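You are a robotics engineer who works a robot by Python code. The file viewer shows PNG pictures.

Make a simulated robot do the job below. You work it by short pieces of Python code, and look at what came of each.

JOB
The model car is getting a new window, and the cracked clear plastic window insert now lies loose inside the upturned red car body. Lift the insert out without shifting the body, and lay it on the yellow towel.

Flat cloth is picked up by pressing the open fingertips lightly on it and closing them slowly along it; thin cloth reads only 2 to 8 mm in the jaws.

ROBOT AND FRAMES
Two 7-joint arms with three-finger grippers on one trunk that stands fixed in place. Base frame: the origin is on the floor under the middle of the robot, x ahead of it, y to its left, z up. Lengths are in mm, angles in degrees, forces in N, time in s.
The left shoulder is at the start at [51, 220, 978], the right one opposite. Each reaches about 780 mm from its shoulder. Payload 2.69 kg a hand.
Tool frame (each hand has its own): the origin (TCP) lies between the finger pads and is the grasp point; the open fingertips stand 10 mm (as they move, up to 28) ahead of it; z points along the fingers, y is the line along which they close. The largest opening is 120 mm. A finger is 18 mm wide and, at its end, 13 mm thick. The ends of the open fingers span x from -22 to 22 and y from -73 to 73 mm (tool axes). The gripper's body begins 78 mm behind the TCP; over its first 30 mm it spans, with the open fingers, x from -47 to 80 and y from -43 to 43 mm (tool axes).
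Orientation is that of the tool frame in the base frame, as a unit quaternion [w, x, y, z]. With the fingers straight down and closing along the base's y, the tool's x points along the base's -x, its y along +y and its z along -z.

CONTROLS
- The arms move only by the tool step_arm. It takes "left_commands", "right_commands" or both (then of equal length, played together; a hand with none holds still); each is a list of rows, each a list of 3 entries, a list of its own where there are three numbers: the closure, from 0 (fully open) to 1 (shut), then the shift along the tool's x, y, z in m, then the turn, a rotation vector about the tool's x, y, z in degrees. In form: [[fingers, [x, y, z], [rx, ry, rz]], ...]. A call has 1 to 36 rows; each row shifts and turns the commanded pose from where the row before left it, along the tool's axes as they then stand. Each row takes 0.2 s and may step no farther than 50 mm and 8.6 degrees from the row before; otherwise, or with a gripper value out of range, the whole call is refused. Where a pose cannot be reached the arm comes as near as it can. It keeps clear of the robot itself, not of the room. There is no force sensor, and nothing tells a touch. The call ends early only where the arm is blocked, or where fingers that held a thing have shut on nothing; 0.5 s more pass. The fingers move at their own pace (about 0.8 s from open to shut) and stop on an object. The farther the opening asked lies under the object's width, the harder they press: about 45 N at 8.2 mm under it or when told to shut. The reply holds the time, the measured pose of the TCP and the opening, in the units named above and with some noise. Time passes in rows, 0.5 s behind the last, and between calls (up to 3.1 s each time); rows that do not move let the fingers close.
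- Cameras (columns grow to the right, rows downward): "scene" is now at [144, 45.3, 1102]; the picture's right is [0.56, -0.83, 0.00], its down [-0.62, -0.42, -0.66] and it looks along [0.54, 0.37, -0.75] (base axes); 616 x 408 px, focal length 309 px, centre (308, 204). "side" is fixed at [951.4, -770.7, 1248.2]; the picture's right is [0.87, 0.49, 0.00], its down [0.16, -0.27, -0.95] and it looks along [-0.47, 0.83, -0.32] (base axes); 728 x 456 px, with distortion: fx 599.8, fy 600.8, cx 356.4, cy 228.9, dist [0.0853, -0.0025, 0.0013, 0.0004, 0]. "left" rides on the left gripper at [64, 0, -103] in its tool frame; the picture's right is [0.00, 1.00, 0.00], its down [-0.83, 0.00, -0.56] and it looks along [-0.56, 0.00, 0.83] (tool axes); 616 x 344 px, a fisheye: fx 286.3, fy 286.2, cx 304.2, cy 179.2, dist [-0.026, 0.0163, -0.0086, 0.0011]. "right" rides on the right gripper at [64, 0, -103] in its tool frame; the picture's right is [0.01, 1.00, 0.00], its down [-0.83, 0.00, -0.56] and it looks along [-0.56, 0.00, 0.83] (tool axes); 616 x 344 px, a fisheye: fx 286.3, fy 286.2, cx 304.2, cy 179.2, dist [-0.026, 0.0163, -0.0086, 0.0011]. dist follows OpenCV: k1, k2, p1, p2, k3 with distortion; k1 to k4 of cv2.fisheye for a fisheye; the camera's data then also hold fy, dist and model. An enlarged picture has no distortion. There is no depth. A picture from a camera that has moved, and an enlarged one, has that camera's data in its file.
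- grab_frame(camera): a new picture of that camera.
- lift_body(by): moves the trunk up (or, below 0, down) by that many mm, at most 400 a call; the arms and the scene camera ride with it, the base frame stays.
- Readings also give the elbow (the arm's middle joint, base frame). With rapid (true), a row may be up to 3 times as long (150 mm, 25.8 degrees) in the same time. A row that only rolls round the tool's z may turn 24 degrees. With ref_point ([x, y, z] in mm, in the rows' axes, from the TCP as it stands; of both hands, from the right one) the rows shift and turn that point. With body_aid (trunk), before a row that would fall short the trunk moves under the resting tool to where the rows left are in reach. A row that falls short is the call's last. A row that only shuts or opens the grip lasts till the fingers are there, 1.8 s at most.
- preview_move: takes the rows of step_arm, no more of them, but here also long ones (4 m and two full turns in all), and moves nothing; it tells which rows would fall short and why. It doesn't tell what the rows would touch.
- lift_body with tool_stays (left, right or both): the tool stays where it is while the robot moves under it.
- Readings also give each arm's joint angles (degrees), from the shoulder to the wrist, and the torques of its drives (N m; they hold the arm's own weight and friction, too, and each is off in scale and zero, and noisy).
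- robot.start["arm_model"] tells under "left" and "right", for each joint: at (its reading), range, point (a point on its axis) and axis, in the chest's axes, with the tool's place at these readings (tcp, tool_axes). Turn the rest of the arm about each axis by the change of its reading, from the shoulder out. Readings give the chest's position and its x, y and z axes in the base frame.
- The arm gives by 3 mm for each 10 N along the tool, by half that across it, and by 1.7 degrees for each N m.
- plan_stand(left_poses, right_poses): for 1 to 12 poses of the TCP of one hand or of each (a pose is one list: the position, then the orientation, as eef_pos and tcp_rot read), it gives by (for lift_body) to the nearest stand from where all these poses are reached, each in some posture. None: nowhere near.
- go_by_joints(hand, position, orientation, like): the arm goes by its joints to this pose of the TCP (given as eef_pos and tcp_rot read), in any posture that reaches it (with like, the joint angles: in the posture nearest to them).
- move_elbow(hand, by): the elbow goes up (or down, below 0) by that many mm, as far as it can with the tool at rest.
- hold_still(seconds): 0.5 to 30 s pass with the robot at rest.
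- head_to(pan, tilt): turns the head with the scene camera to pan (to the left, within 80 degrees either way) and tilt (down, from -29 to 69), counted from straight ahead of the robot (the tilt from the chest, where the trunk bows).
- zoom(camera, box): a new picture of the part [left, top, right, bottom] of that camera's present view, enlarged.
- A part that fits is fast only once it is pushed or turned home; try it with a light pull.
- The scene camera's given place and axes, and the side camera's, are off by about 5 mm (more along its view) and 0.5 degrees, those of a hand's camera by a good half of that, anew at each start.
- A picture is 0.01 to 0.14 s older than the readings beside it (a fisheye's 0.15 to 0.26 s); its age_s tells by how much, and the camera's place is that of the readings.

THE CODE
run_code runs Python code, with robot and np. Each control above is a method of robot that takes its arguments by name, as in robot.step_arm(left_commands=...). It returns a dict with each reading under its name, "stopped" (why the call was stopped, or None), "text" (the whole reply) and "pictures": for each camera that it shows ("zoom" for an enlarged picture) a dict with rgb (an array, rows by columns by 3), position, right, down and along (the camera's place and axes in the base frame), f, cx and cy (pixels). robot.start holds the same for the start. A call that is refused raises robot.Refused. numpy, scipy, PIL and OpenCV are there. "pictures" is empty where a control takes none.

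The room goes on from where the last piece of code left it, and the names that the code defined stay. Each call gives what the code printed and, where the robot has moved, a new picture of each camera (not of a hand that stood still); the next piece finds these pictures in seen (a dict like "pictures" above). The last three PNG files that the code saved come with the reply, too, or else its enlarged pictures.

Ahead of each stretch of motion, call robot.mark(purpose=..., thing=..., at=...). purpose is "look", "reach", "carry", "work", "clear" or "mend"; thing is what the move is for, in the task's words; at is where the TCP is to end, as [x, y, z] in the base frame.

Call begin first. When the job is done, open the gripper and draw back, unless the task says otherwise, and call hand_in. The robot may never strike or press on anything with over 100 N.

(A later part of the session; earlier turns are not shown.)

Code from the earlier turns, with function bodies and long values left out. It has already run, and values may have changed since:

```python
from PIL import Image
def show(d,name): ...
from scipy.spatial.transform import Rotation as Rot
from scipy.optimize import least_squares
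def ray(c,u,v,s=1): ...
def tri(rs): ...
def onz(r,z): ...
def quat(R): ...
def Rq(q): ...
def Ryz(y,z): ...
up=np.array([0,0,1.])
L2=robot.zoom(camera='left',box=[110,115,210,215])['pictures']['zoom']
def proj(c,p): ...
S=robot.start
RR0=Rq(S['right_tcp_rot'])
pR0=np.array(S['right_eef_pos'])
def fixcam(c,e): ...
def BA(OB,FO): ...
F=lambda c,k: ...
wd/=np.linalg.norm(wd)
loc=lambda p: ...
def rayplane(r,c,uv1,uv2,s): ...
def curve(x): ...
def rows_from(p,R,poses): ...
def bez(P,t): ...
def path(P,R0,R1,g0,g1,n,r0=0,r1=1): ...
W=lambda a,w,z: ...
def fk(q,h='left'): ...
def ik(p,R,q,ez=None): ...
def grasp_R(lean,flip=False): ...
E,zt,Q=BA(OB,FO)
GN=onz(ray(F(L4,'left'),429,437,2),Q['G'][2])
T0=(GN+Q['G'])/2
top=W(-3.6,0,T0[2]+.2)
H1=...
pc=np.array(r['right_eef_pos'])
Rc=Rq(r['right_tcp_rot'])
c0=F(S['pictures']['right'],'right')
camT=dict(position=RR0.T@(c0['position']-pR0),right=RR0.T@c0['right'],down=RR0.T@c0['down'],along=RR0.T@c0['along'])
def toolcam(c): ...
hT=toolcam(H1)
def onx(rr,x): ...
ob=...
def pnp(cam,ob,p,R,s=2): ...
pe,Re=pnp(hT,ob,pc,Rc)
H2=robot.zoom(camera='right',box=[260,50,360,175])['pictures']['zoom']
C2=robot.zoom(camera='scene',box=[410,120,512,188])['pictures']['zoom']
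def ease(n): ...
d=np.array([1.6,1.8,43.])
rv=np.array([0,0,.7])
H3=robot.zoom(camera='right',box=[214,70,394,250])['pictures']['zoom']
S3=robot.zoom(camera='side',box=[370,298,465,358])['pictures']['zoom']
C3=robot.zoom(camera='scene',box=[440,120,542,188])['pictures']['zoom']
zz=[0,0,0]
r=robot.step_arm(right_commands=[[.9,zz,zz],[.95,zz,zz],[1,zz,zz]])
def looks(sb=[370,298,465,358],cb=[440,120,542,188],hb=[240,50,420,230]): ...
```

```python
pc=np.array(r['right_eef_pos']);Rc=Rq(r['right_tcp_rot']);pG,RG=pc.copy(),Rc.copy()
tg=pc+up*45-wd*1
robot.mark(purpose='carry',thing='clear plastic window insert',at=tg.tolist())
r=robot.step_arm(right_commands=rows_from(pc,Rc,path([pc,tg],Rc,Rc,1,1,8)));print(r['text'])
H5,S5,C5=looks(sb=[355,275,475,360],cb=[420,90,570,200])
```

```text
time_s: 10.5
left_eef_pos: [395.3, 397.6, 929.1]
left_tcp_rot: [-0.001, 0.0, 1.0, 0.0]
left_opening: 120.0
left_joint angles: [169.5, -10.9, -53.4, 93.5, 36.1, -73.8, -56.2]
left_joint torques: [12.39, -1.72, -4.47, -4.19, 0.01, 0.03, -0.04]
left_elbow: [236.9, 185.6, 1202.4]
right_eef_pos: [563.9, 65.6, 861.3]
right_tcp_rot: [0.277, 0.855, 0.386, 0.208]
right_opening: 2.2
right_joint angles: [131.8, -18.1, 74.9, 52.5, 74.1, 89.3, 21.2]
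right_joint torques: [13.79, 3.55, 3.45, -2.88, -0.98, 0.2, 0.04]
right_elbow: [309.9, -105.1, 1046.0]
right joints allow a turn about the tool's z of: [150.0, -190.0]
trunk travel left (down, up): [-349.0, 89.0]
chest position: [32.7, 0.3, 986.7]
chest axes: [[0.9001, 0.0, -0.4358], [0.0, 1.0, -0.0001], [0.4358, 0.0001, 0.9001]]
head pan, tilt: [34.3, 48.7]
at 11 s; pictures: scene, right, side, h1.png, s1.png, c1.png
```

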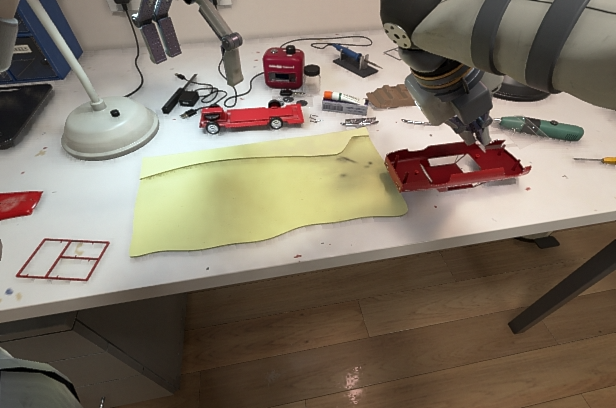

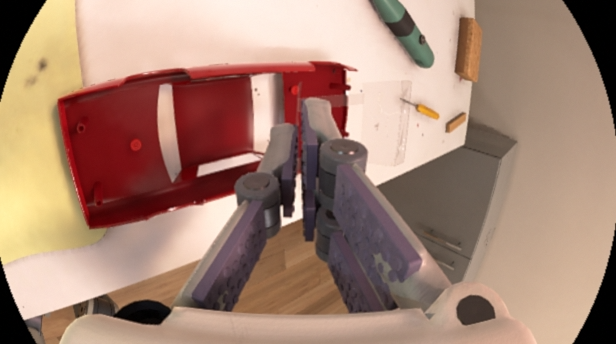

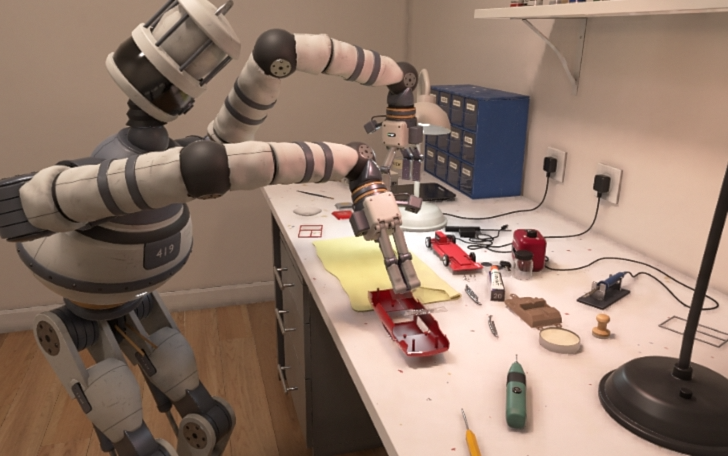

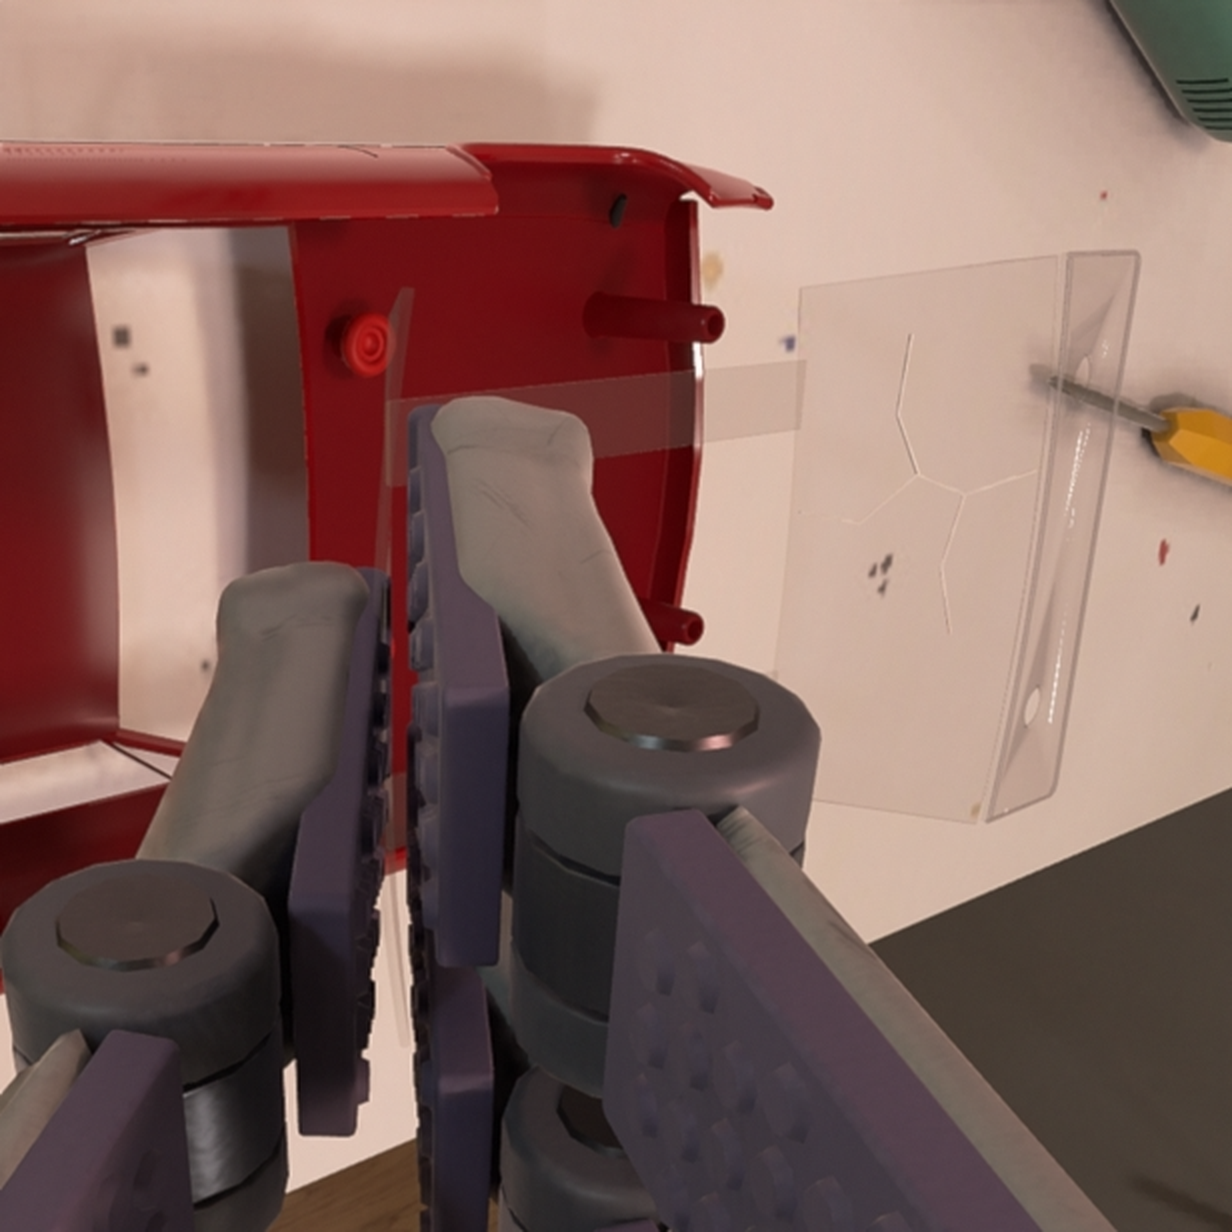

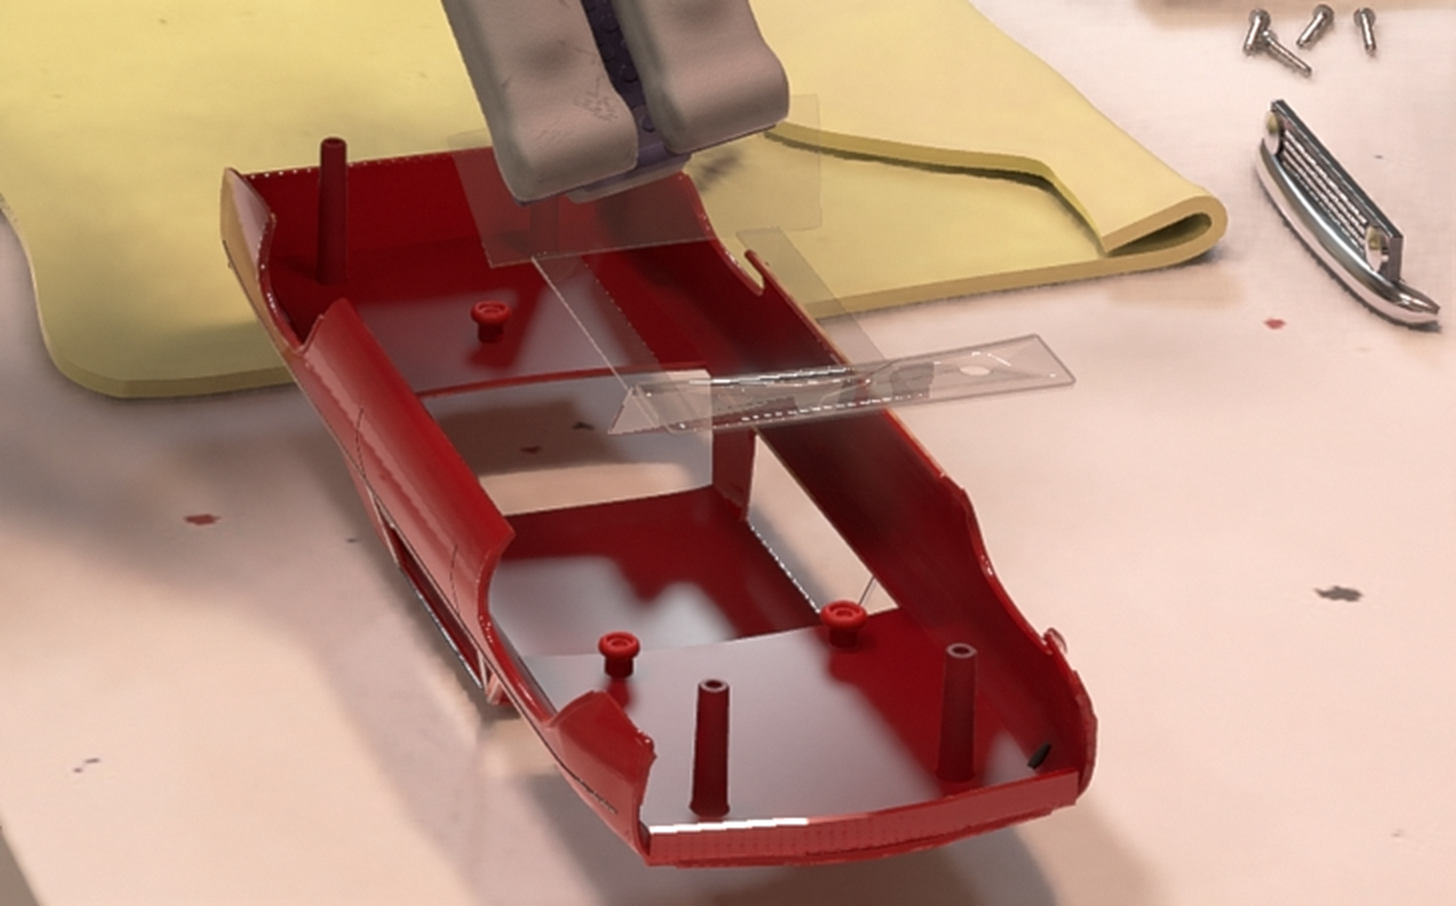

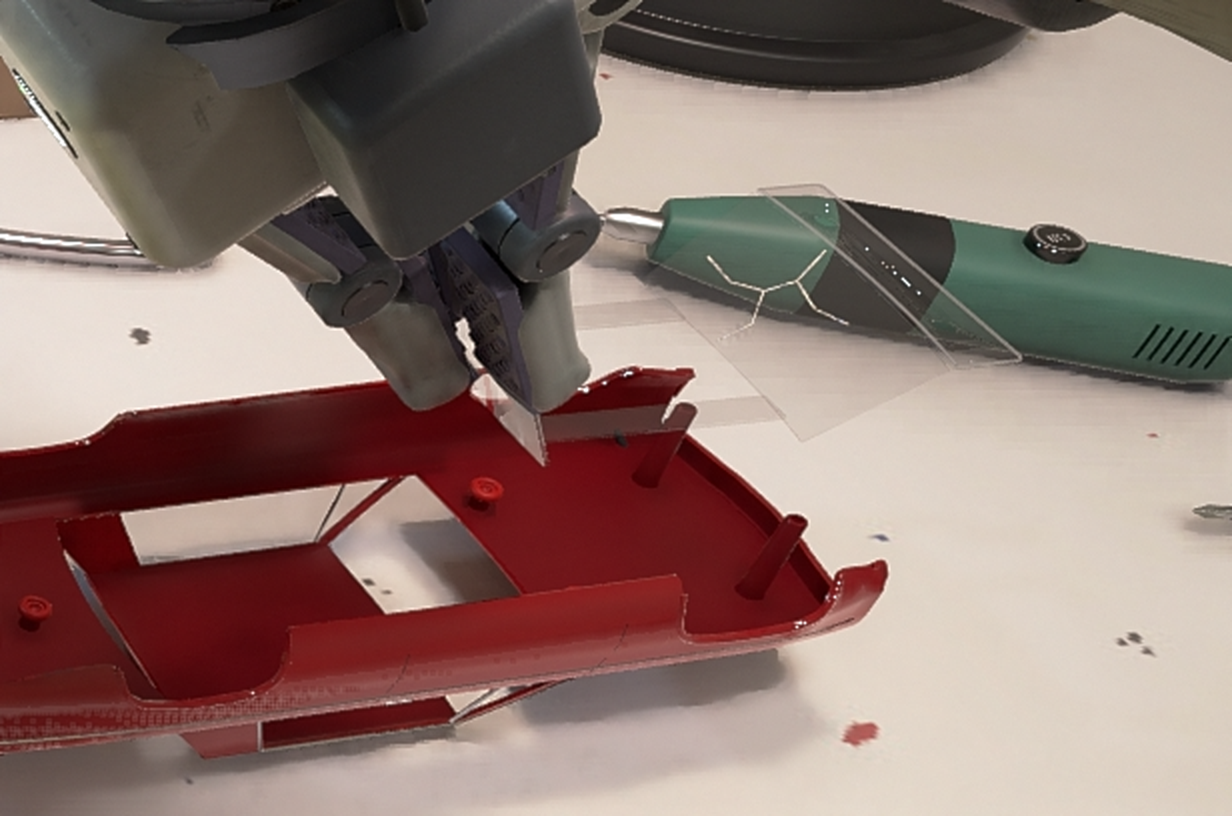

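```python
pc=np.array(r['right_eef_pos']);Rc=Rq(r['right_tcp_rot'])
I={}
for n,(a,b) in dict(F=((609,433),(805,440)),HN=((491,267),(546,465)),A=((1076,382),(823,184)),B=((671,434),(1023,360)),C=((1035,335),(757,189)),postF=((961,651),(686,410)),postN=((714,685),(795,521)),studF=((844,611),(486,488))).items():
    p,e=tri([ray(F(S5,'side'),*a,2),ray(F(C5,'scene'),*b,2)]);I[n]=p;print(n,loc(p),e,(p-Q[n]) if n in Q else '')
sc=F(S['pictures']['scene'],'scene');k=320/616
tw=lambda u,v,z: loc(onz(ray(sc,270+(u-308)*k,190+(v-204)*k),z))[:2].round().tolist()
print('near edge',[tw(u,v,zt+3) for u,v in [(38,329),(150,317),(250,305),(310,291),(350,272),(420,264),(490,253),(565,250)]])
print('fold edge',[tw(u,v,zt+3) for u,v in [(60,186),(150,161),(220,149),(300,143),(380,142),(440,137),(465,105)]])
print('right edge',[tw(u,v,zt+3) for u,v in [(573,243),(498,100)]])
```

```text
F [ 65.29 -27.91 828.88] [0.12 0.12] [-0.44 -1.07 45.74]
HN [ 10.68 -26.91 830.42] [0.25 0.25] 
A [ 99.81  28.41 845.72] [0.06 0.06] [-1.06 -1.06 46.98]
B [ 98.92 -31.53 845.33] [0.12 0.12] [-1.28 -0.23 46.48]
C [ 84.87  28.76 846.1 ] [0.15 0.15] [-0.86 -0.41 46.35]
postF [ 86.9   18.55 798.11] [0.18 0.18] [ 0.14 -0.02 -0.22]
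postN [ 86.59 -19.11 798.11] [0.07 0.07] [ 0.06  0.22 -0.17]
studF [ 45.6   17.82 783.56] [0.08 0.08] [-0.15  0.37 -0.19]
near edge [[-486.0, -57.0], [-412.0, -61.0], [-344.0, -64.0], [-301.0, -60.0], [-271.0, -49.0], [-219.0, -52.0], [-165.0, -51.0], [-108.0, -60.0]]
fold edge [[-495.0, 87.0], [-423.0, 105.0], [-363.0, 109.0], [-292.0, 104.0], [-222.0, 91.0], [-167.0, 87.0], [-132.0, 129.0]]
right edge [[-100.0, -54.0], [-98.0, 130.0]]
at 11 s; pictures: none, as the robot has not moved
```

```python
IT={n:Rc.T@(I[n]-pc) for n in ('F','HN','A','B','C')}
Rp=Rot.from_euler('z',65,degrees=True).as_matrix()@Rot.from_rotvec(wd*np.radians(2)).as_matrix()@Rc
pl=W(-240,-34,0);pl[2]=zt+3+.4-(Rp@IT['F'])[2];print(pl,{n:loc(pl+Rp@t).round(1) for n,t in IT.items()})
end=pl+up*10
ps=path([pc,pc+(pl-pc)*[.35,.35,0]+up*12,pl+up*70,end],Rc,Rp,1,1,18,0,.92)
rows=rows_from(pc,Rc,ps)
print([loc(p+R@IT['F']).round().tolist() for p,R,g in ps])
t=robot.preview_move(right_commands=rows_from(pc,Rc,ps+[(pl,Rp,1),(pl-Rp[:,2]*30,Rp,1),(pl-Rp[:,2]*70+up*60+[0,-40,0],Rp,1)]))['text'];print(t,max(np.linalg.norm(x[2]) for x in rows))
if t.startswith('every'):
    robot.mark(purpose='carry',thing='clear plastic window insert',at=pl.tolist())
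    r=robot.step_arm(right_commands=rows);print(r['text'])
    H6,S6,C6=looks(sb=[325,235,445,310],cb=[270,135,390,215])
```

```text
[379.33 203.98 797.83] {'F': array([-185.5,   23.9,  762.8]), 'HN': array([-209.5,  -25.1,  766.2]), 'A': array([-221.8,   79.5,  778.4]), 'B': array([-167.8,   53.4,  778. ]), 'C': array([-228.4,   66.2,  779.3])}
[[63.0, -27.0, 829.0], [58.0, -26.0, 830.0], [48.0, -23.0, 831.0], [35.0, -20.0, 832.0], [18.0, -17.0, 833.0], [-3.0, -13.0, 833.0], [-27.0, -8.0, 833.0], [-53.0, -4.0, 831.0], [-79.0, 1.0, 828.0], [-105.0, 6.0, 823.0], [-128.0, 10.0, 817.0], [-148.0, 14.0, 810.0], [-164.0, 18.0, 801.0], [-176.0, 22.0, 793.0], [-183.0, 24.0, 785.0], [-185.0, 24.0, 779.0], [-186.0, 24.0, 774.0], [-186.0, 24.0, 773.0]]
every row is in reach 5.865922818712016
time_s: 14.5
left_eef_pos: [395.3, 397.5, 929.2]
left_tcp_rot: [-0.001, 0.0, 1.0, 0.0]
left_opening: 120.0
left_joint angles: [169.5, -10.9, -53.4, 93.5, 36.1, -73.8, -56.2]
left_joint torques: [12.41, -1.65, -4.47, -4.44, -0.02, 0.01, -0.04]
left_elbow: [236.9, 185.6, 1202.4]
right_eef_pos: [379.2, 203.2, 808.5]
right_tcp_rot: [0.113, 0.519, 0.787, 0.312]
right_opening: 2.2
right_joint angles: [131.6, -11.8, 78.9, 99.5, 62.8, 65.7, 9.3]
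right_joint torques: [10.03, 2.42, 6.21, -1.91, -0.87, 0.04, 0.06]
right_elbow: [320.2, -134.1, 1049.7]
right joints allow a turn about the tool's z of: [210.0, -190.0]
trunk travel left (down, up): [-349.0, 89.0]
chest position: [32.7, 0.2, 986.7]
chest axes: [[0.9001, 0.0, -0.4358], [0.0, 1.0, 0.0], [0.4358, 0.0, 0.9001]]
head pan, tilt: [34.3, 48.7]
at 15 s; pictures: scene, right, side, h1.png, s1.png, c1.png
```

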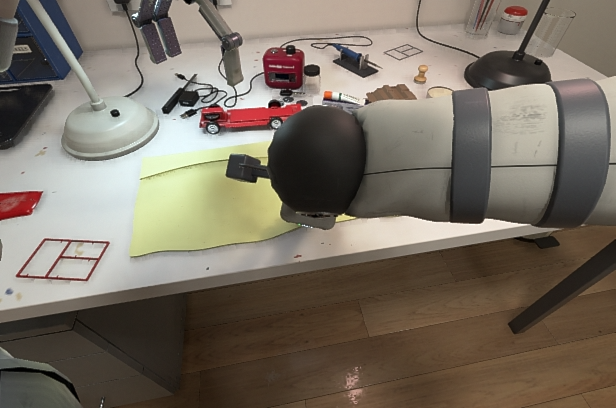

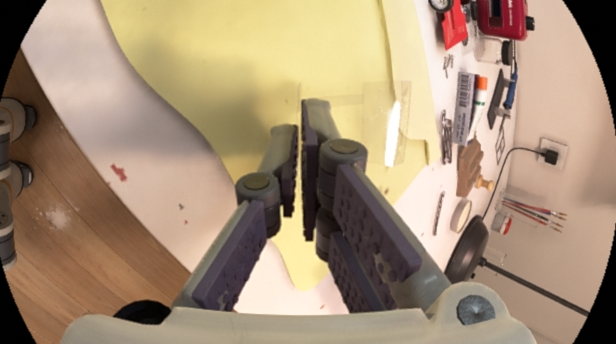

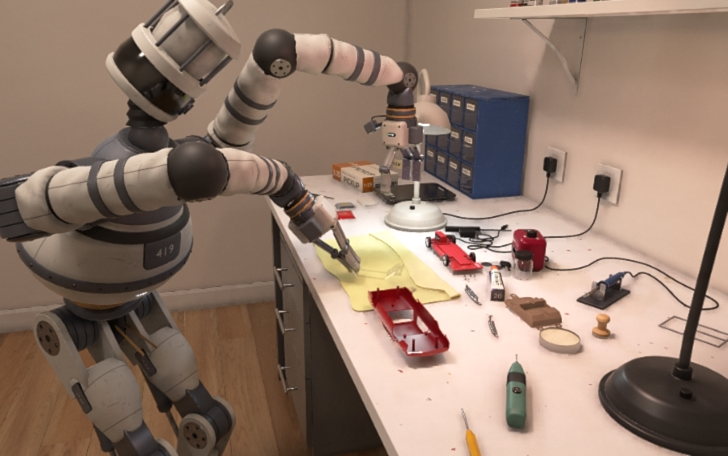

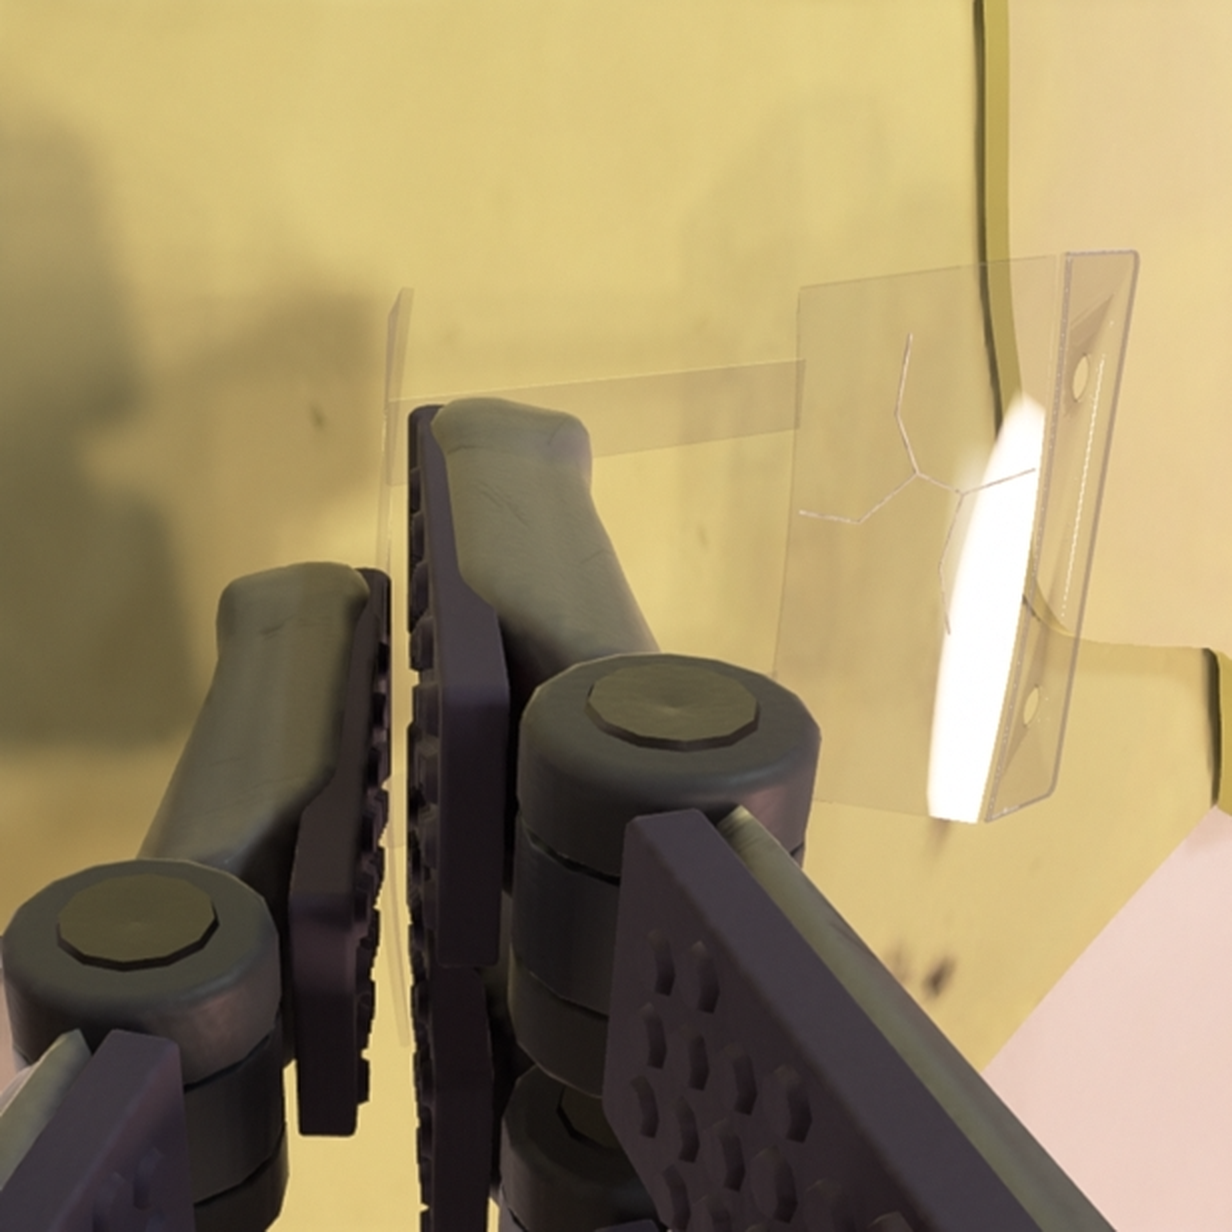

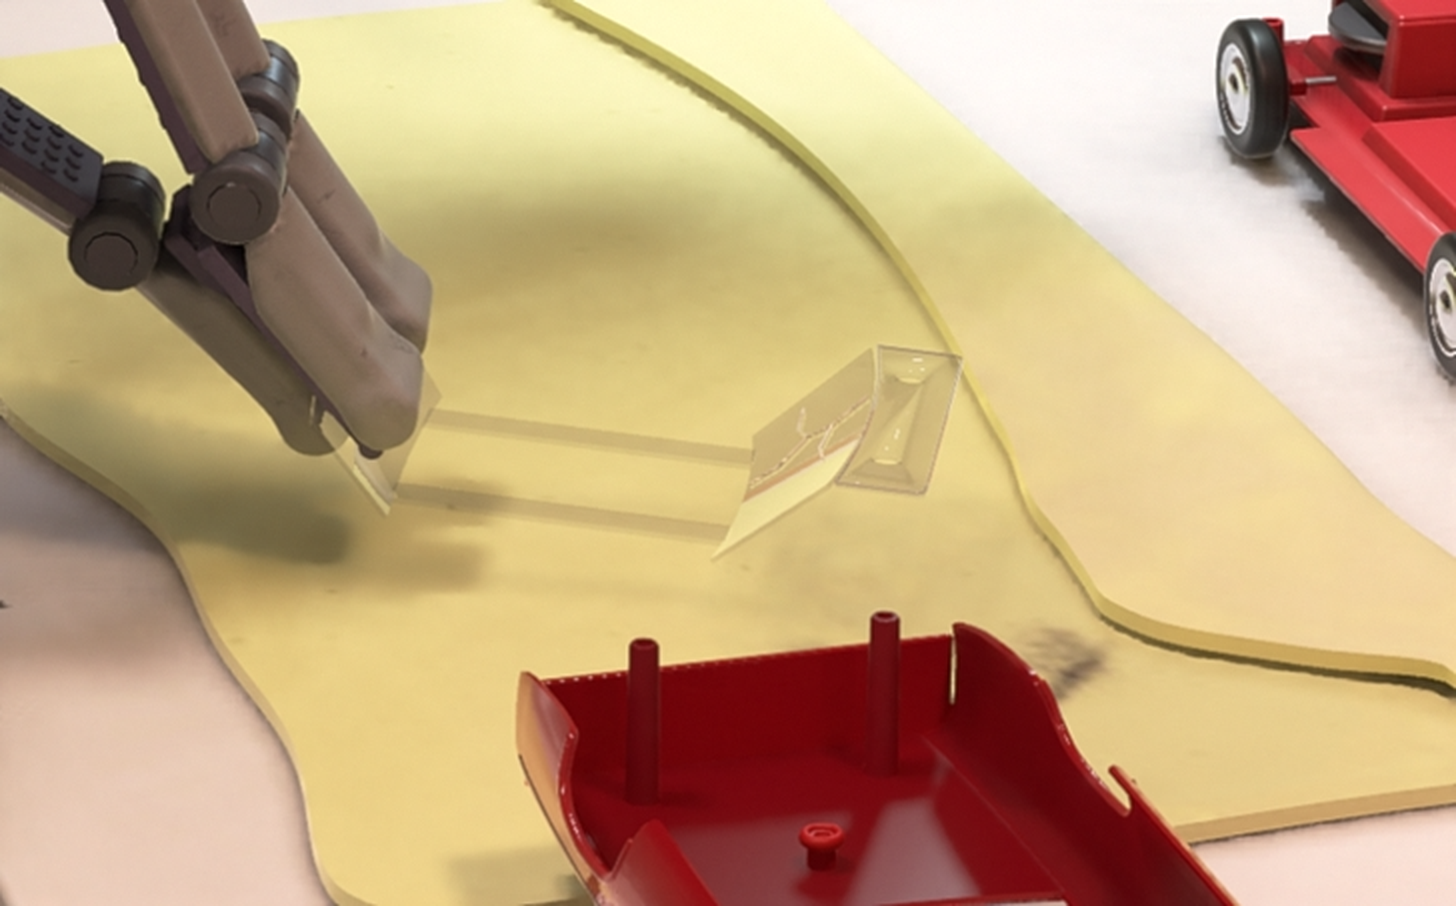

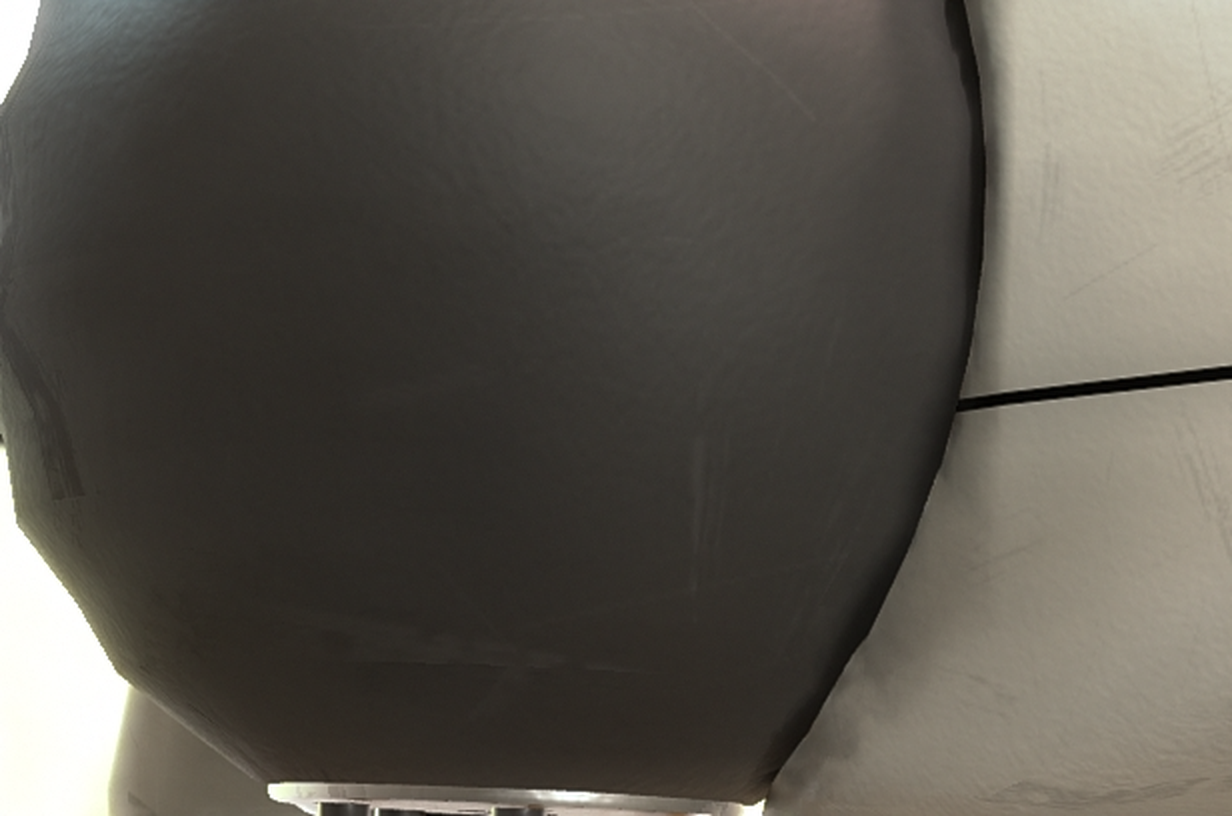

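```python
pc=np.array(r['right_eef_pos']);Rc=Rq(r['right_tcp_rot'])
for n,(a,b) in dict(A=((1138,251),(963,356)),B=((1053,793),(925,494)),E=((800,287),(754,435)),speck=((702,535),(688,563))).items():
    p,e=tri([ray(F(H6,'right'),*a,2),ray(F(S6,'side'),*b,2)]);print(n,loc(p),e,loc(pc+Rc@IT[n]) if n in IT else '')
for uv in [(702,535),(318,413),(937,978),(940,830)]:
    p=onz(ray(F(H6,'right'),*uv,2),zt+3);print(loc(p),proj(F(S6,'side'),p)*2,proj(F(L2,'left'),p))
print('F',proj(F(S6,'side'),pc+Rc@IT['F'])*2,loc(pc+Rc@IT['F']))
L6=robot.zoom(camera='left',box=[90,40,210,160])['pictures']['zoom'];Image.fromarray(L6['rgb']).resize((1232,1232),Image.LANCZOS).save('l1.png')
```

```text
A [-223.88   79.99  791.18] [0.69 0.69] [-220.91   78.88  789.39]
B [-170.2    54.19  790.84] [1.01 1.01] [-167.06   52.54  788.97]
E [-235.97   47.44  775.73] [0.91 0.91] 
speck [-214.11   31.31  765.46] [4.18 4.18] 
[-210.05   39.45  762.35] [759.74 566.79] [340.39 166.68]
[-248.16   -0.02  762.35] [468.17 505.84] [251.58 -79.3 ]
[-120.56   59.61  762.35] [1064.67  772.3 ] [248.93 438.59]
[-144.24   66.44  762.35] [1051.9   706.73] [315.2  401.18]
F [715.35 572.96] [-184.88   23.2   773.61]
at 15 s; pictures: l1.png
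```

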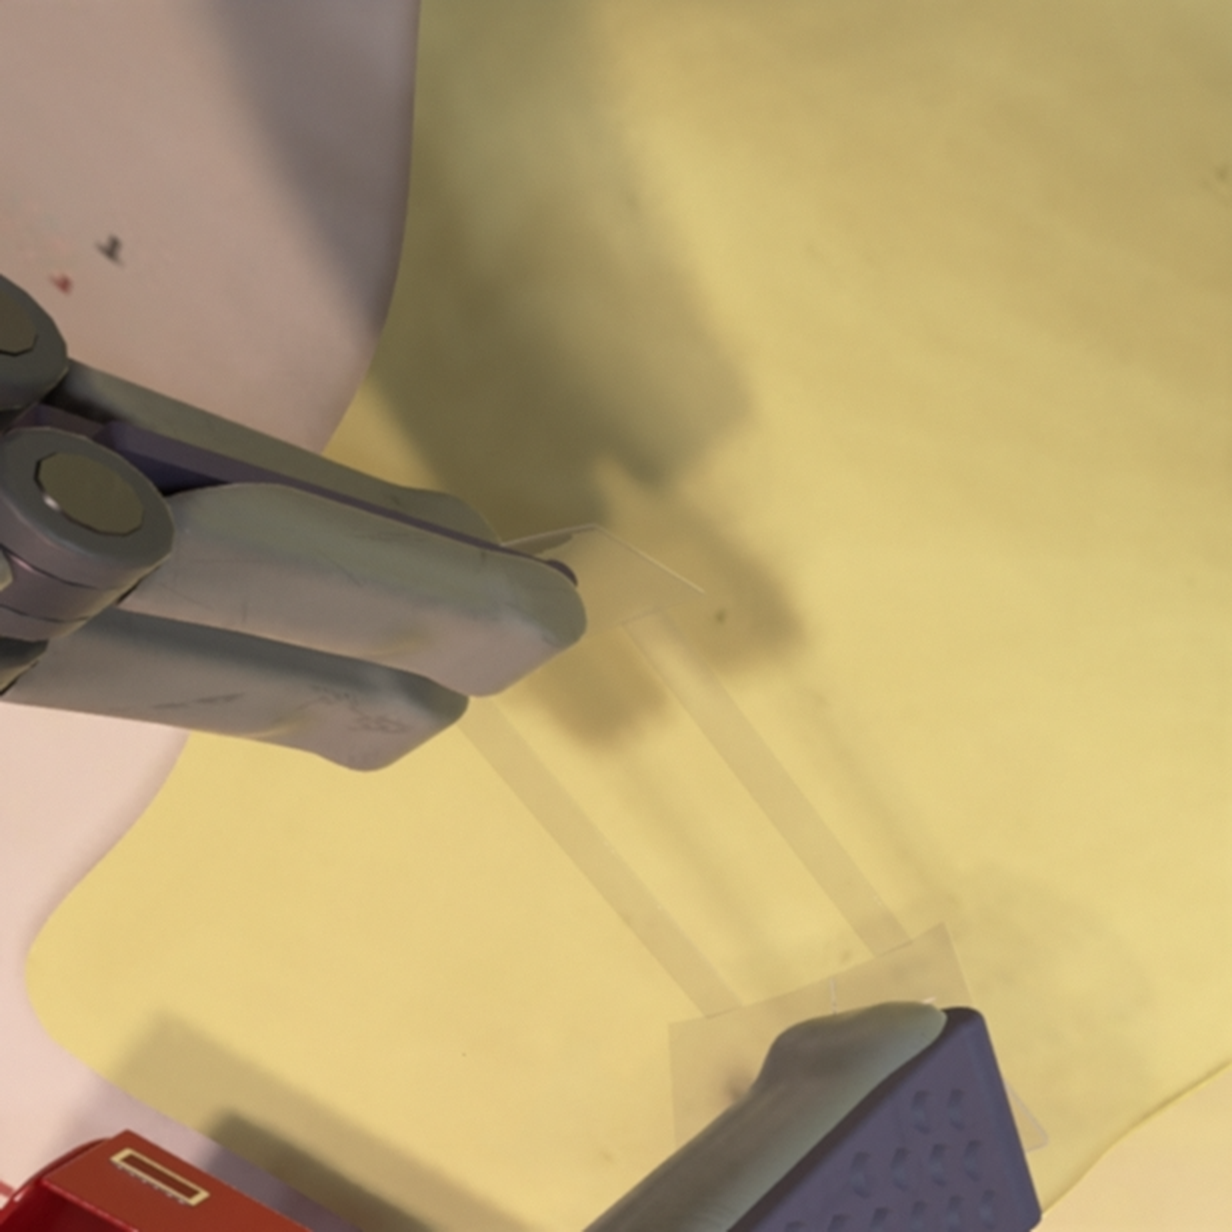

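```python
M={}
for n,(a,b,c_) in dict(E=((800,287),(754,435),(945,922)),speck=((318,413),(465,497),(721,616))).items():
    rs=[ray(F(H6,'right'),*a,2),ray(F(S6,'side'),*b,2),ray(F(L6,'left'),*c_,2)]
    p,e=tri(rs);M[n]=p;print(n,loc(p),e,loc(tri(rs[:2])[0]),loc(tri(rs[1:])[0]))
print('F',loc(tri([ray(F(S6,'side'),712,560,2),ray(F(L6,'left'),668,1024,2)])[0]))
gap=M['E'][2]-M['speck'][2];print(gap)
if 9<gap<14:
    tg=pc-up*(gap-.3)
    robot.mark(purpose='carry',thing='clear plastic window insert',at=tg.tolist())
    r=robot.step_arm(right_commands=rows_from(pc,Rc,path([pc,tg],Rc,Rc,1,1,4)));print(r['text'])
    H7,S7,C7=looks(sb=[325,235,445,310],cb=[270,135,390,215])
    import os;os.remove('c1.png')
```

```text
E [-236.28   47.37  775.59] [1.08 0.79 0.43] [-235.97   47.44  775.73] [-236.34   47.05  774.91]
speck [-249.22   -1.31  764.02] [0.39 0.95 1.23] [-248.76   -0.63  763.79] [-249.39   -1.41  763.82]
F [-187.66   23.46  774.78]
11.576505588083137
time_s: 15.6
left_eef_pos: [395.3, 397.5, 929.2]
left_tcp_rot: [-0.001, 0.0, 1.0, 0.0]
left_opening: 120.0
left_joint angles: [169.5, -10.9, -53.4, 93.5, 36.1, -73.7, -56.2]
left_joint torques: [12.4, -1.77, -4.25, -4.44, 0.04, 0.03, -0.02]
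left_elbow: [236.9, 185.6, 1202.4]
right_eef_pos: [380.2, 204.8, 796.6]
right_tcp_rot: [0.113, 0.519, 0.787, 0.312]
right_opening: 2.2
right_joint angles: [130.5, -12.1, 77.5, 99.2, 61.3, 65.0, 10.0]
right_joint torques: [9.96, 2.89, 6.07, -1.74, -0.84, 0.01, 0.02]
right_elbow: [322.9, -133.4, 1044.7]
right joints allow a turn about the tool's z of: [210.0, -190.0]
trunk travel left (down, up): [-349.0, 89.0]
chest position: [32.7, 0.2, 986.7]
chest axes: [[0.9001, 0.0, -0.4357], [0.0, 1.0, 0.0], [0.4357, 0.0, 0.9001]]
head pan, tilt: [34.3, 48.7]
at 16 s; pictures: scene, right, side, h1.png, s1.png
```

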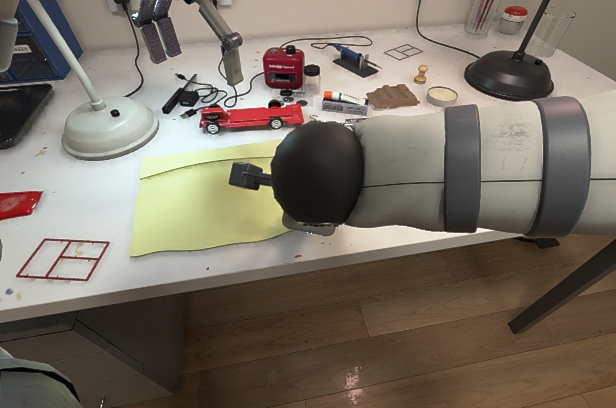

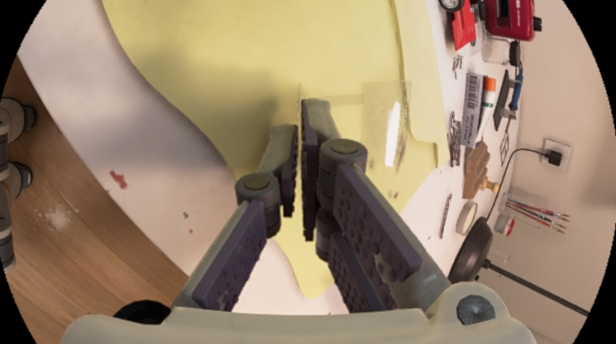

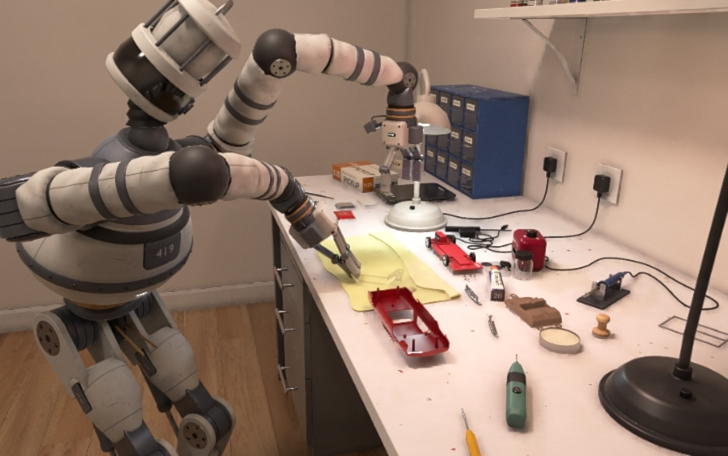

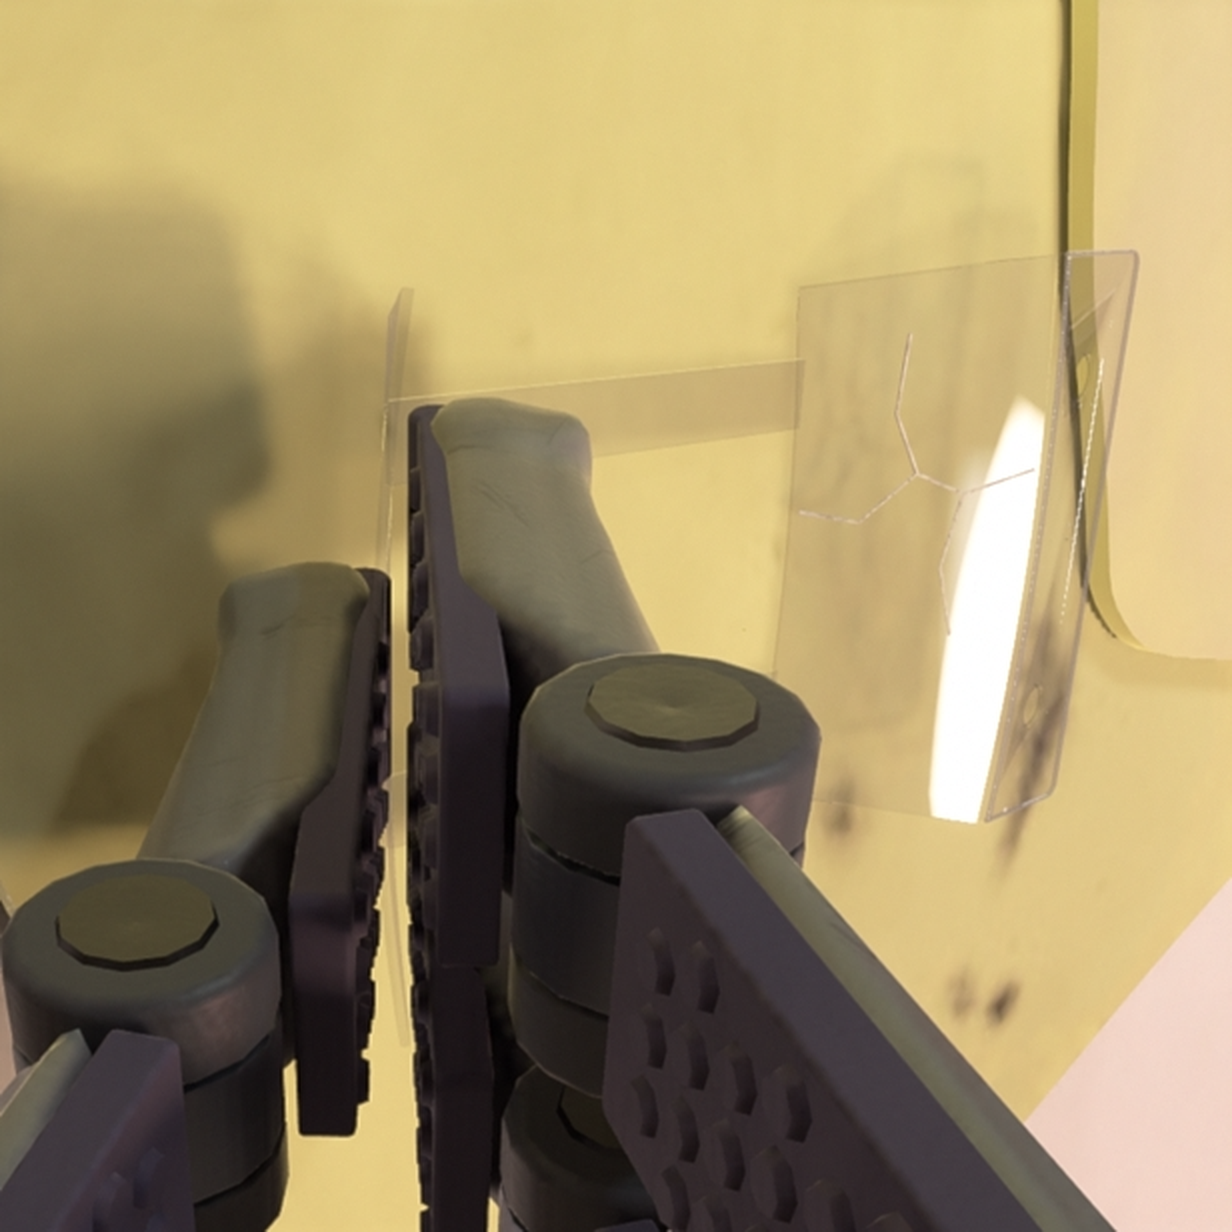

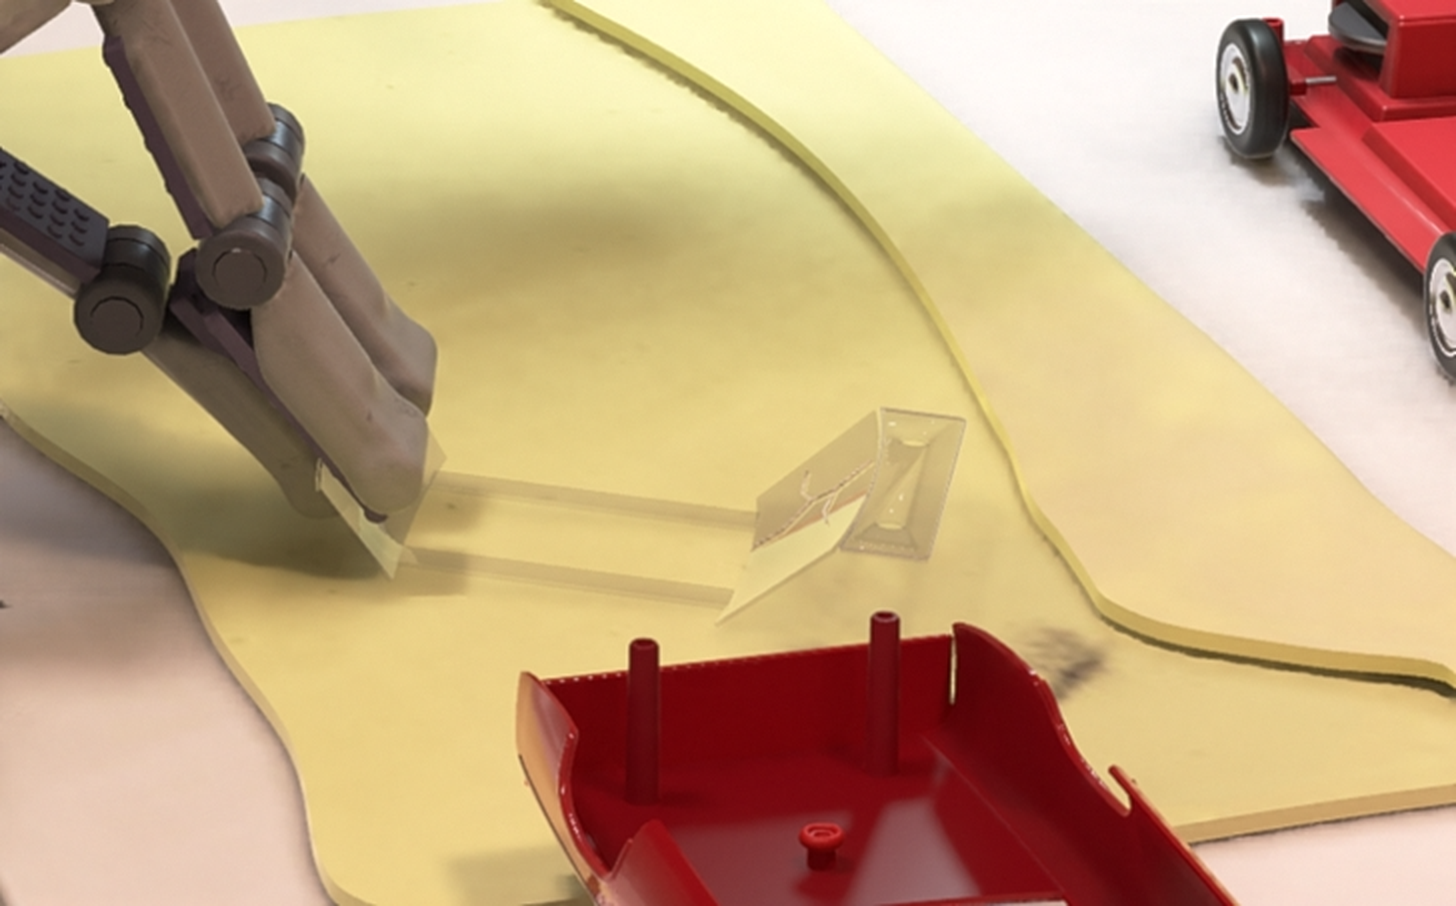

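```python
pc=np.array(r['right_eef_pos']);Rc=Rq(r['right_tcp_rot']);zc=Rc[:,2]
end=pc-zc*45+np.array([10,-45,75])
ps=path([pc,pc-zc*40,pc-zc*60,pc-zc*60+up*10,end],Rc,Rc,0,0,13)
ps=[(p,R,.88*(1-float(np.clip((p[2]-pc[2]-30)/60,0,1)))) for p,R,g in ps]
print([((Rc.T@(p-pc)).round(1).tolist(),round(g,2)) for p,R,g in ps])
rows=[[.88,zz,zz],[.88,zz,zz]]+rows_from(pc,Rc,ps)
t=robot.preview_move(right_commands=rows)['text'];print(t)
if t.startswith('every'):
    robot.mark(purpose='clear',thing='clear plastic window insert',at=end.tolist())
    r=robot.step_arm(right_commands=rows);print(r['text'])
    S8=robot.zoom(camera='side',box=[325,235,445,310])['pictures']['zoom'];Image.fromarray(S8['rgb']).resize((1456,906),Image.LANCZOS).save('s1.png')
    S9=robot.zoom(camera='side',box=[345,275,475,365])['pictures']['zoom'];show(S9,'s2.png')
    L8=robot.zoom(camera='left',box=[90,60,230,200])['pictures']['zoom'];show(L8,'l1.png')
```

```text
[([0.0, 0.0, -2.7], 0.88), ([0.0, 0.0, -9.7], 0.88), ([0.0, 0.1, -19.5], 0.88), ([-0.0, 0.3, -30.5], 0.88), ([-0.3, 1.1, -41.4], 0.84), ([-1.0, 2.8, -51.7], 0.71), ([-2.8, 5.9, -61.6], 0.57), ([-6.1, 10.7, -71.6], 0.42), ([-11.4, 17.4, -82.3], 0.25), ([-18.2, 25.2, -93.5], 0.07), ([-25.3, 32.9, -104.1], 0.0), ([-31.1, 38.9, -112.1], 0.0), ([-33.4, 41.2, -115.3], 0.0)]
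every row is in reach
time_s: 19.6
left_eef_pos: [395.3, 397.5, 929.2]
left_tcp_rot: [-0.001, 0.0, 1.0, 0.0]
left_opening: 120.0
left_joint angles: [169.7, -10.9, -53.4, 93.5, 36.1, -73.9, -56.2]
left_joint torques: [12.29, -2.41, -4.4, -4.11, 0.01, 0.03, -0.05]
left_elbow: [236.9, 185.6, 1202.4]
right_eef_pos: [367.7, 142.3, 907.4]
right_tcp_rot: [0.112, 0.519, 0.788, 0.313]
right_opening: 119.4
right_joint angles: [140.9, 2.6, 90.9, 111.9, 75.6, 72.5, 3.3]
right_joint torques: [10.24, 2.95, 6.27, -3.48, -0.79, -0.04, -0.02]
right_elbow: [314.6, -206.1, 1100.6]
right joints allow a turn about the tool's z of: [190.0, -170.0]
trunk travel left (down, up): [-349.0, 89.0]
chest position: [32.9, 0.2, 986.0]
chest axes: [[0.8995, 0.0, -0.4369], [0.0, 1.0, 0.0], [0.4369, 0.0, 0.8995]]
head pan, tilt: [34.3, 48.7]
at 20 s; pictures: scene, right, side, s1.png, s2.png, l1.png
```

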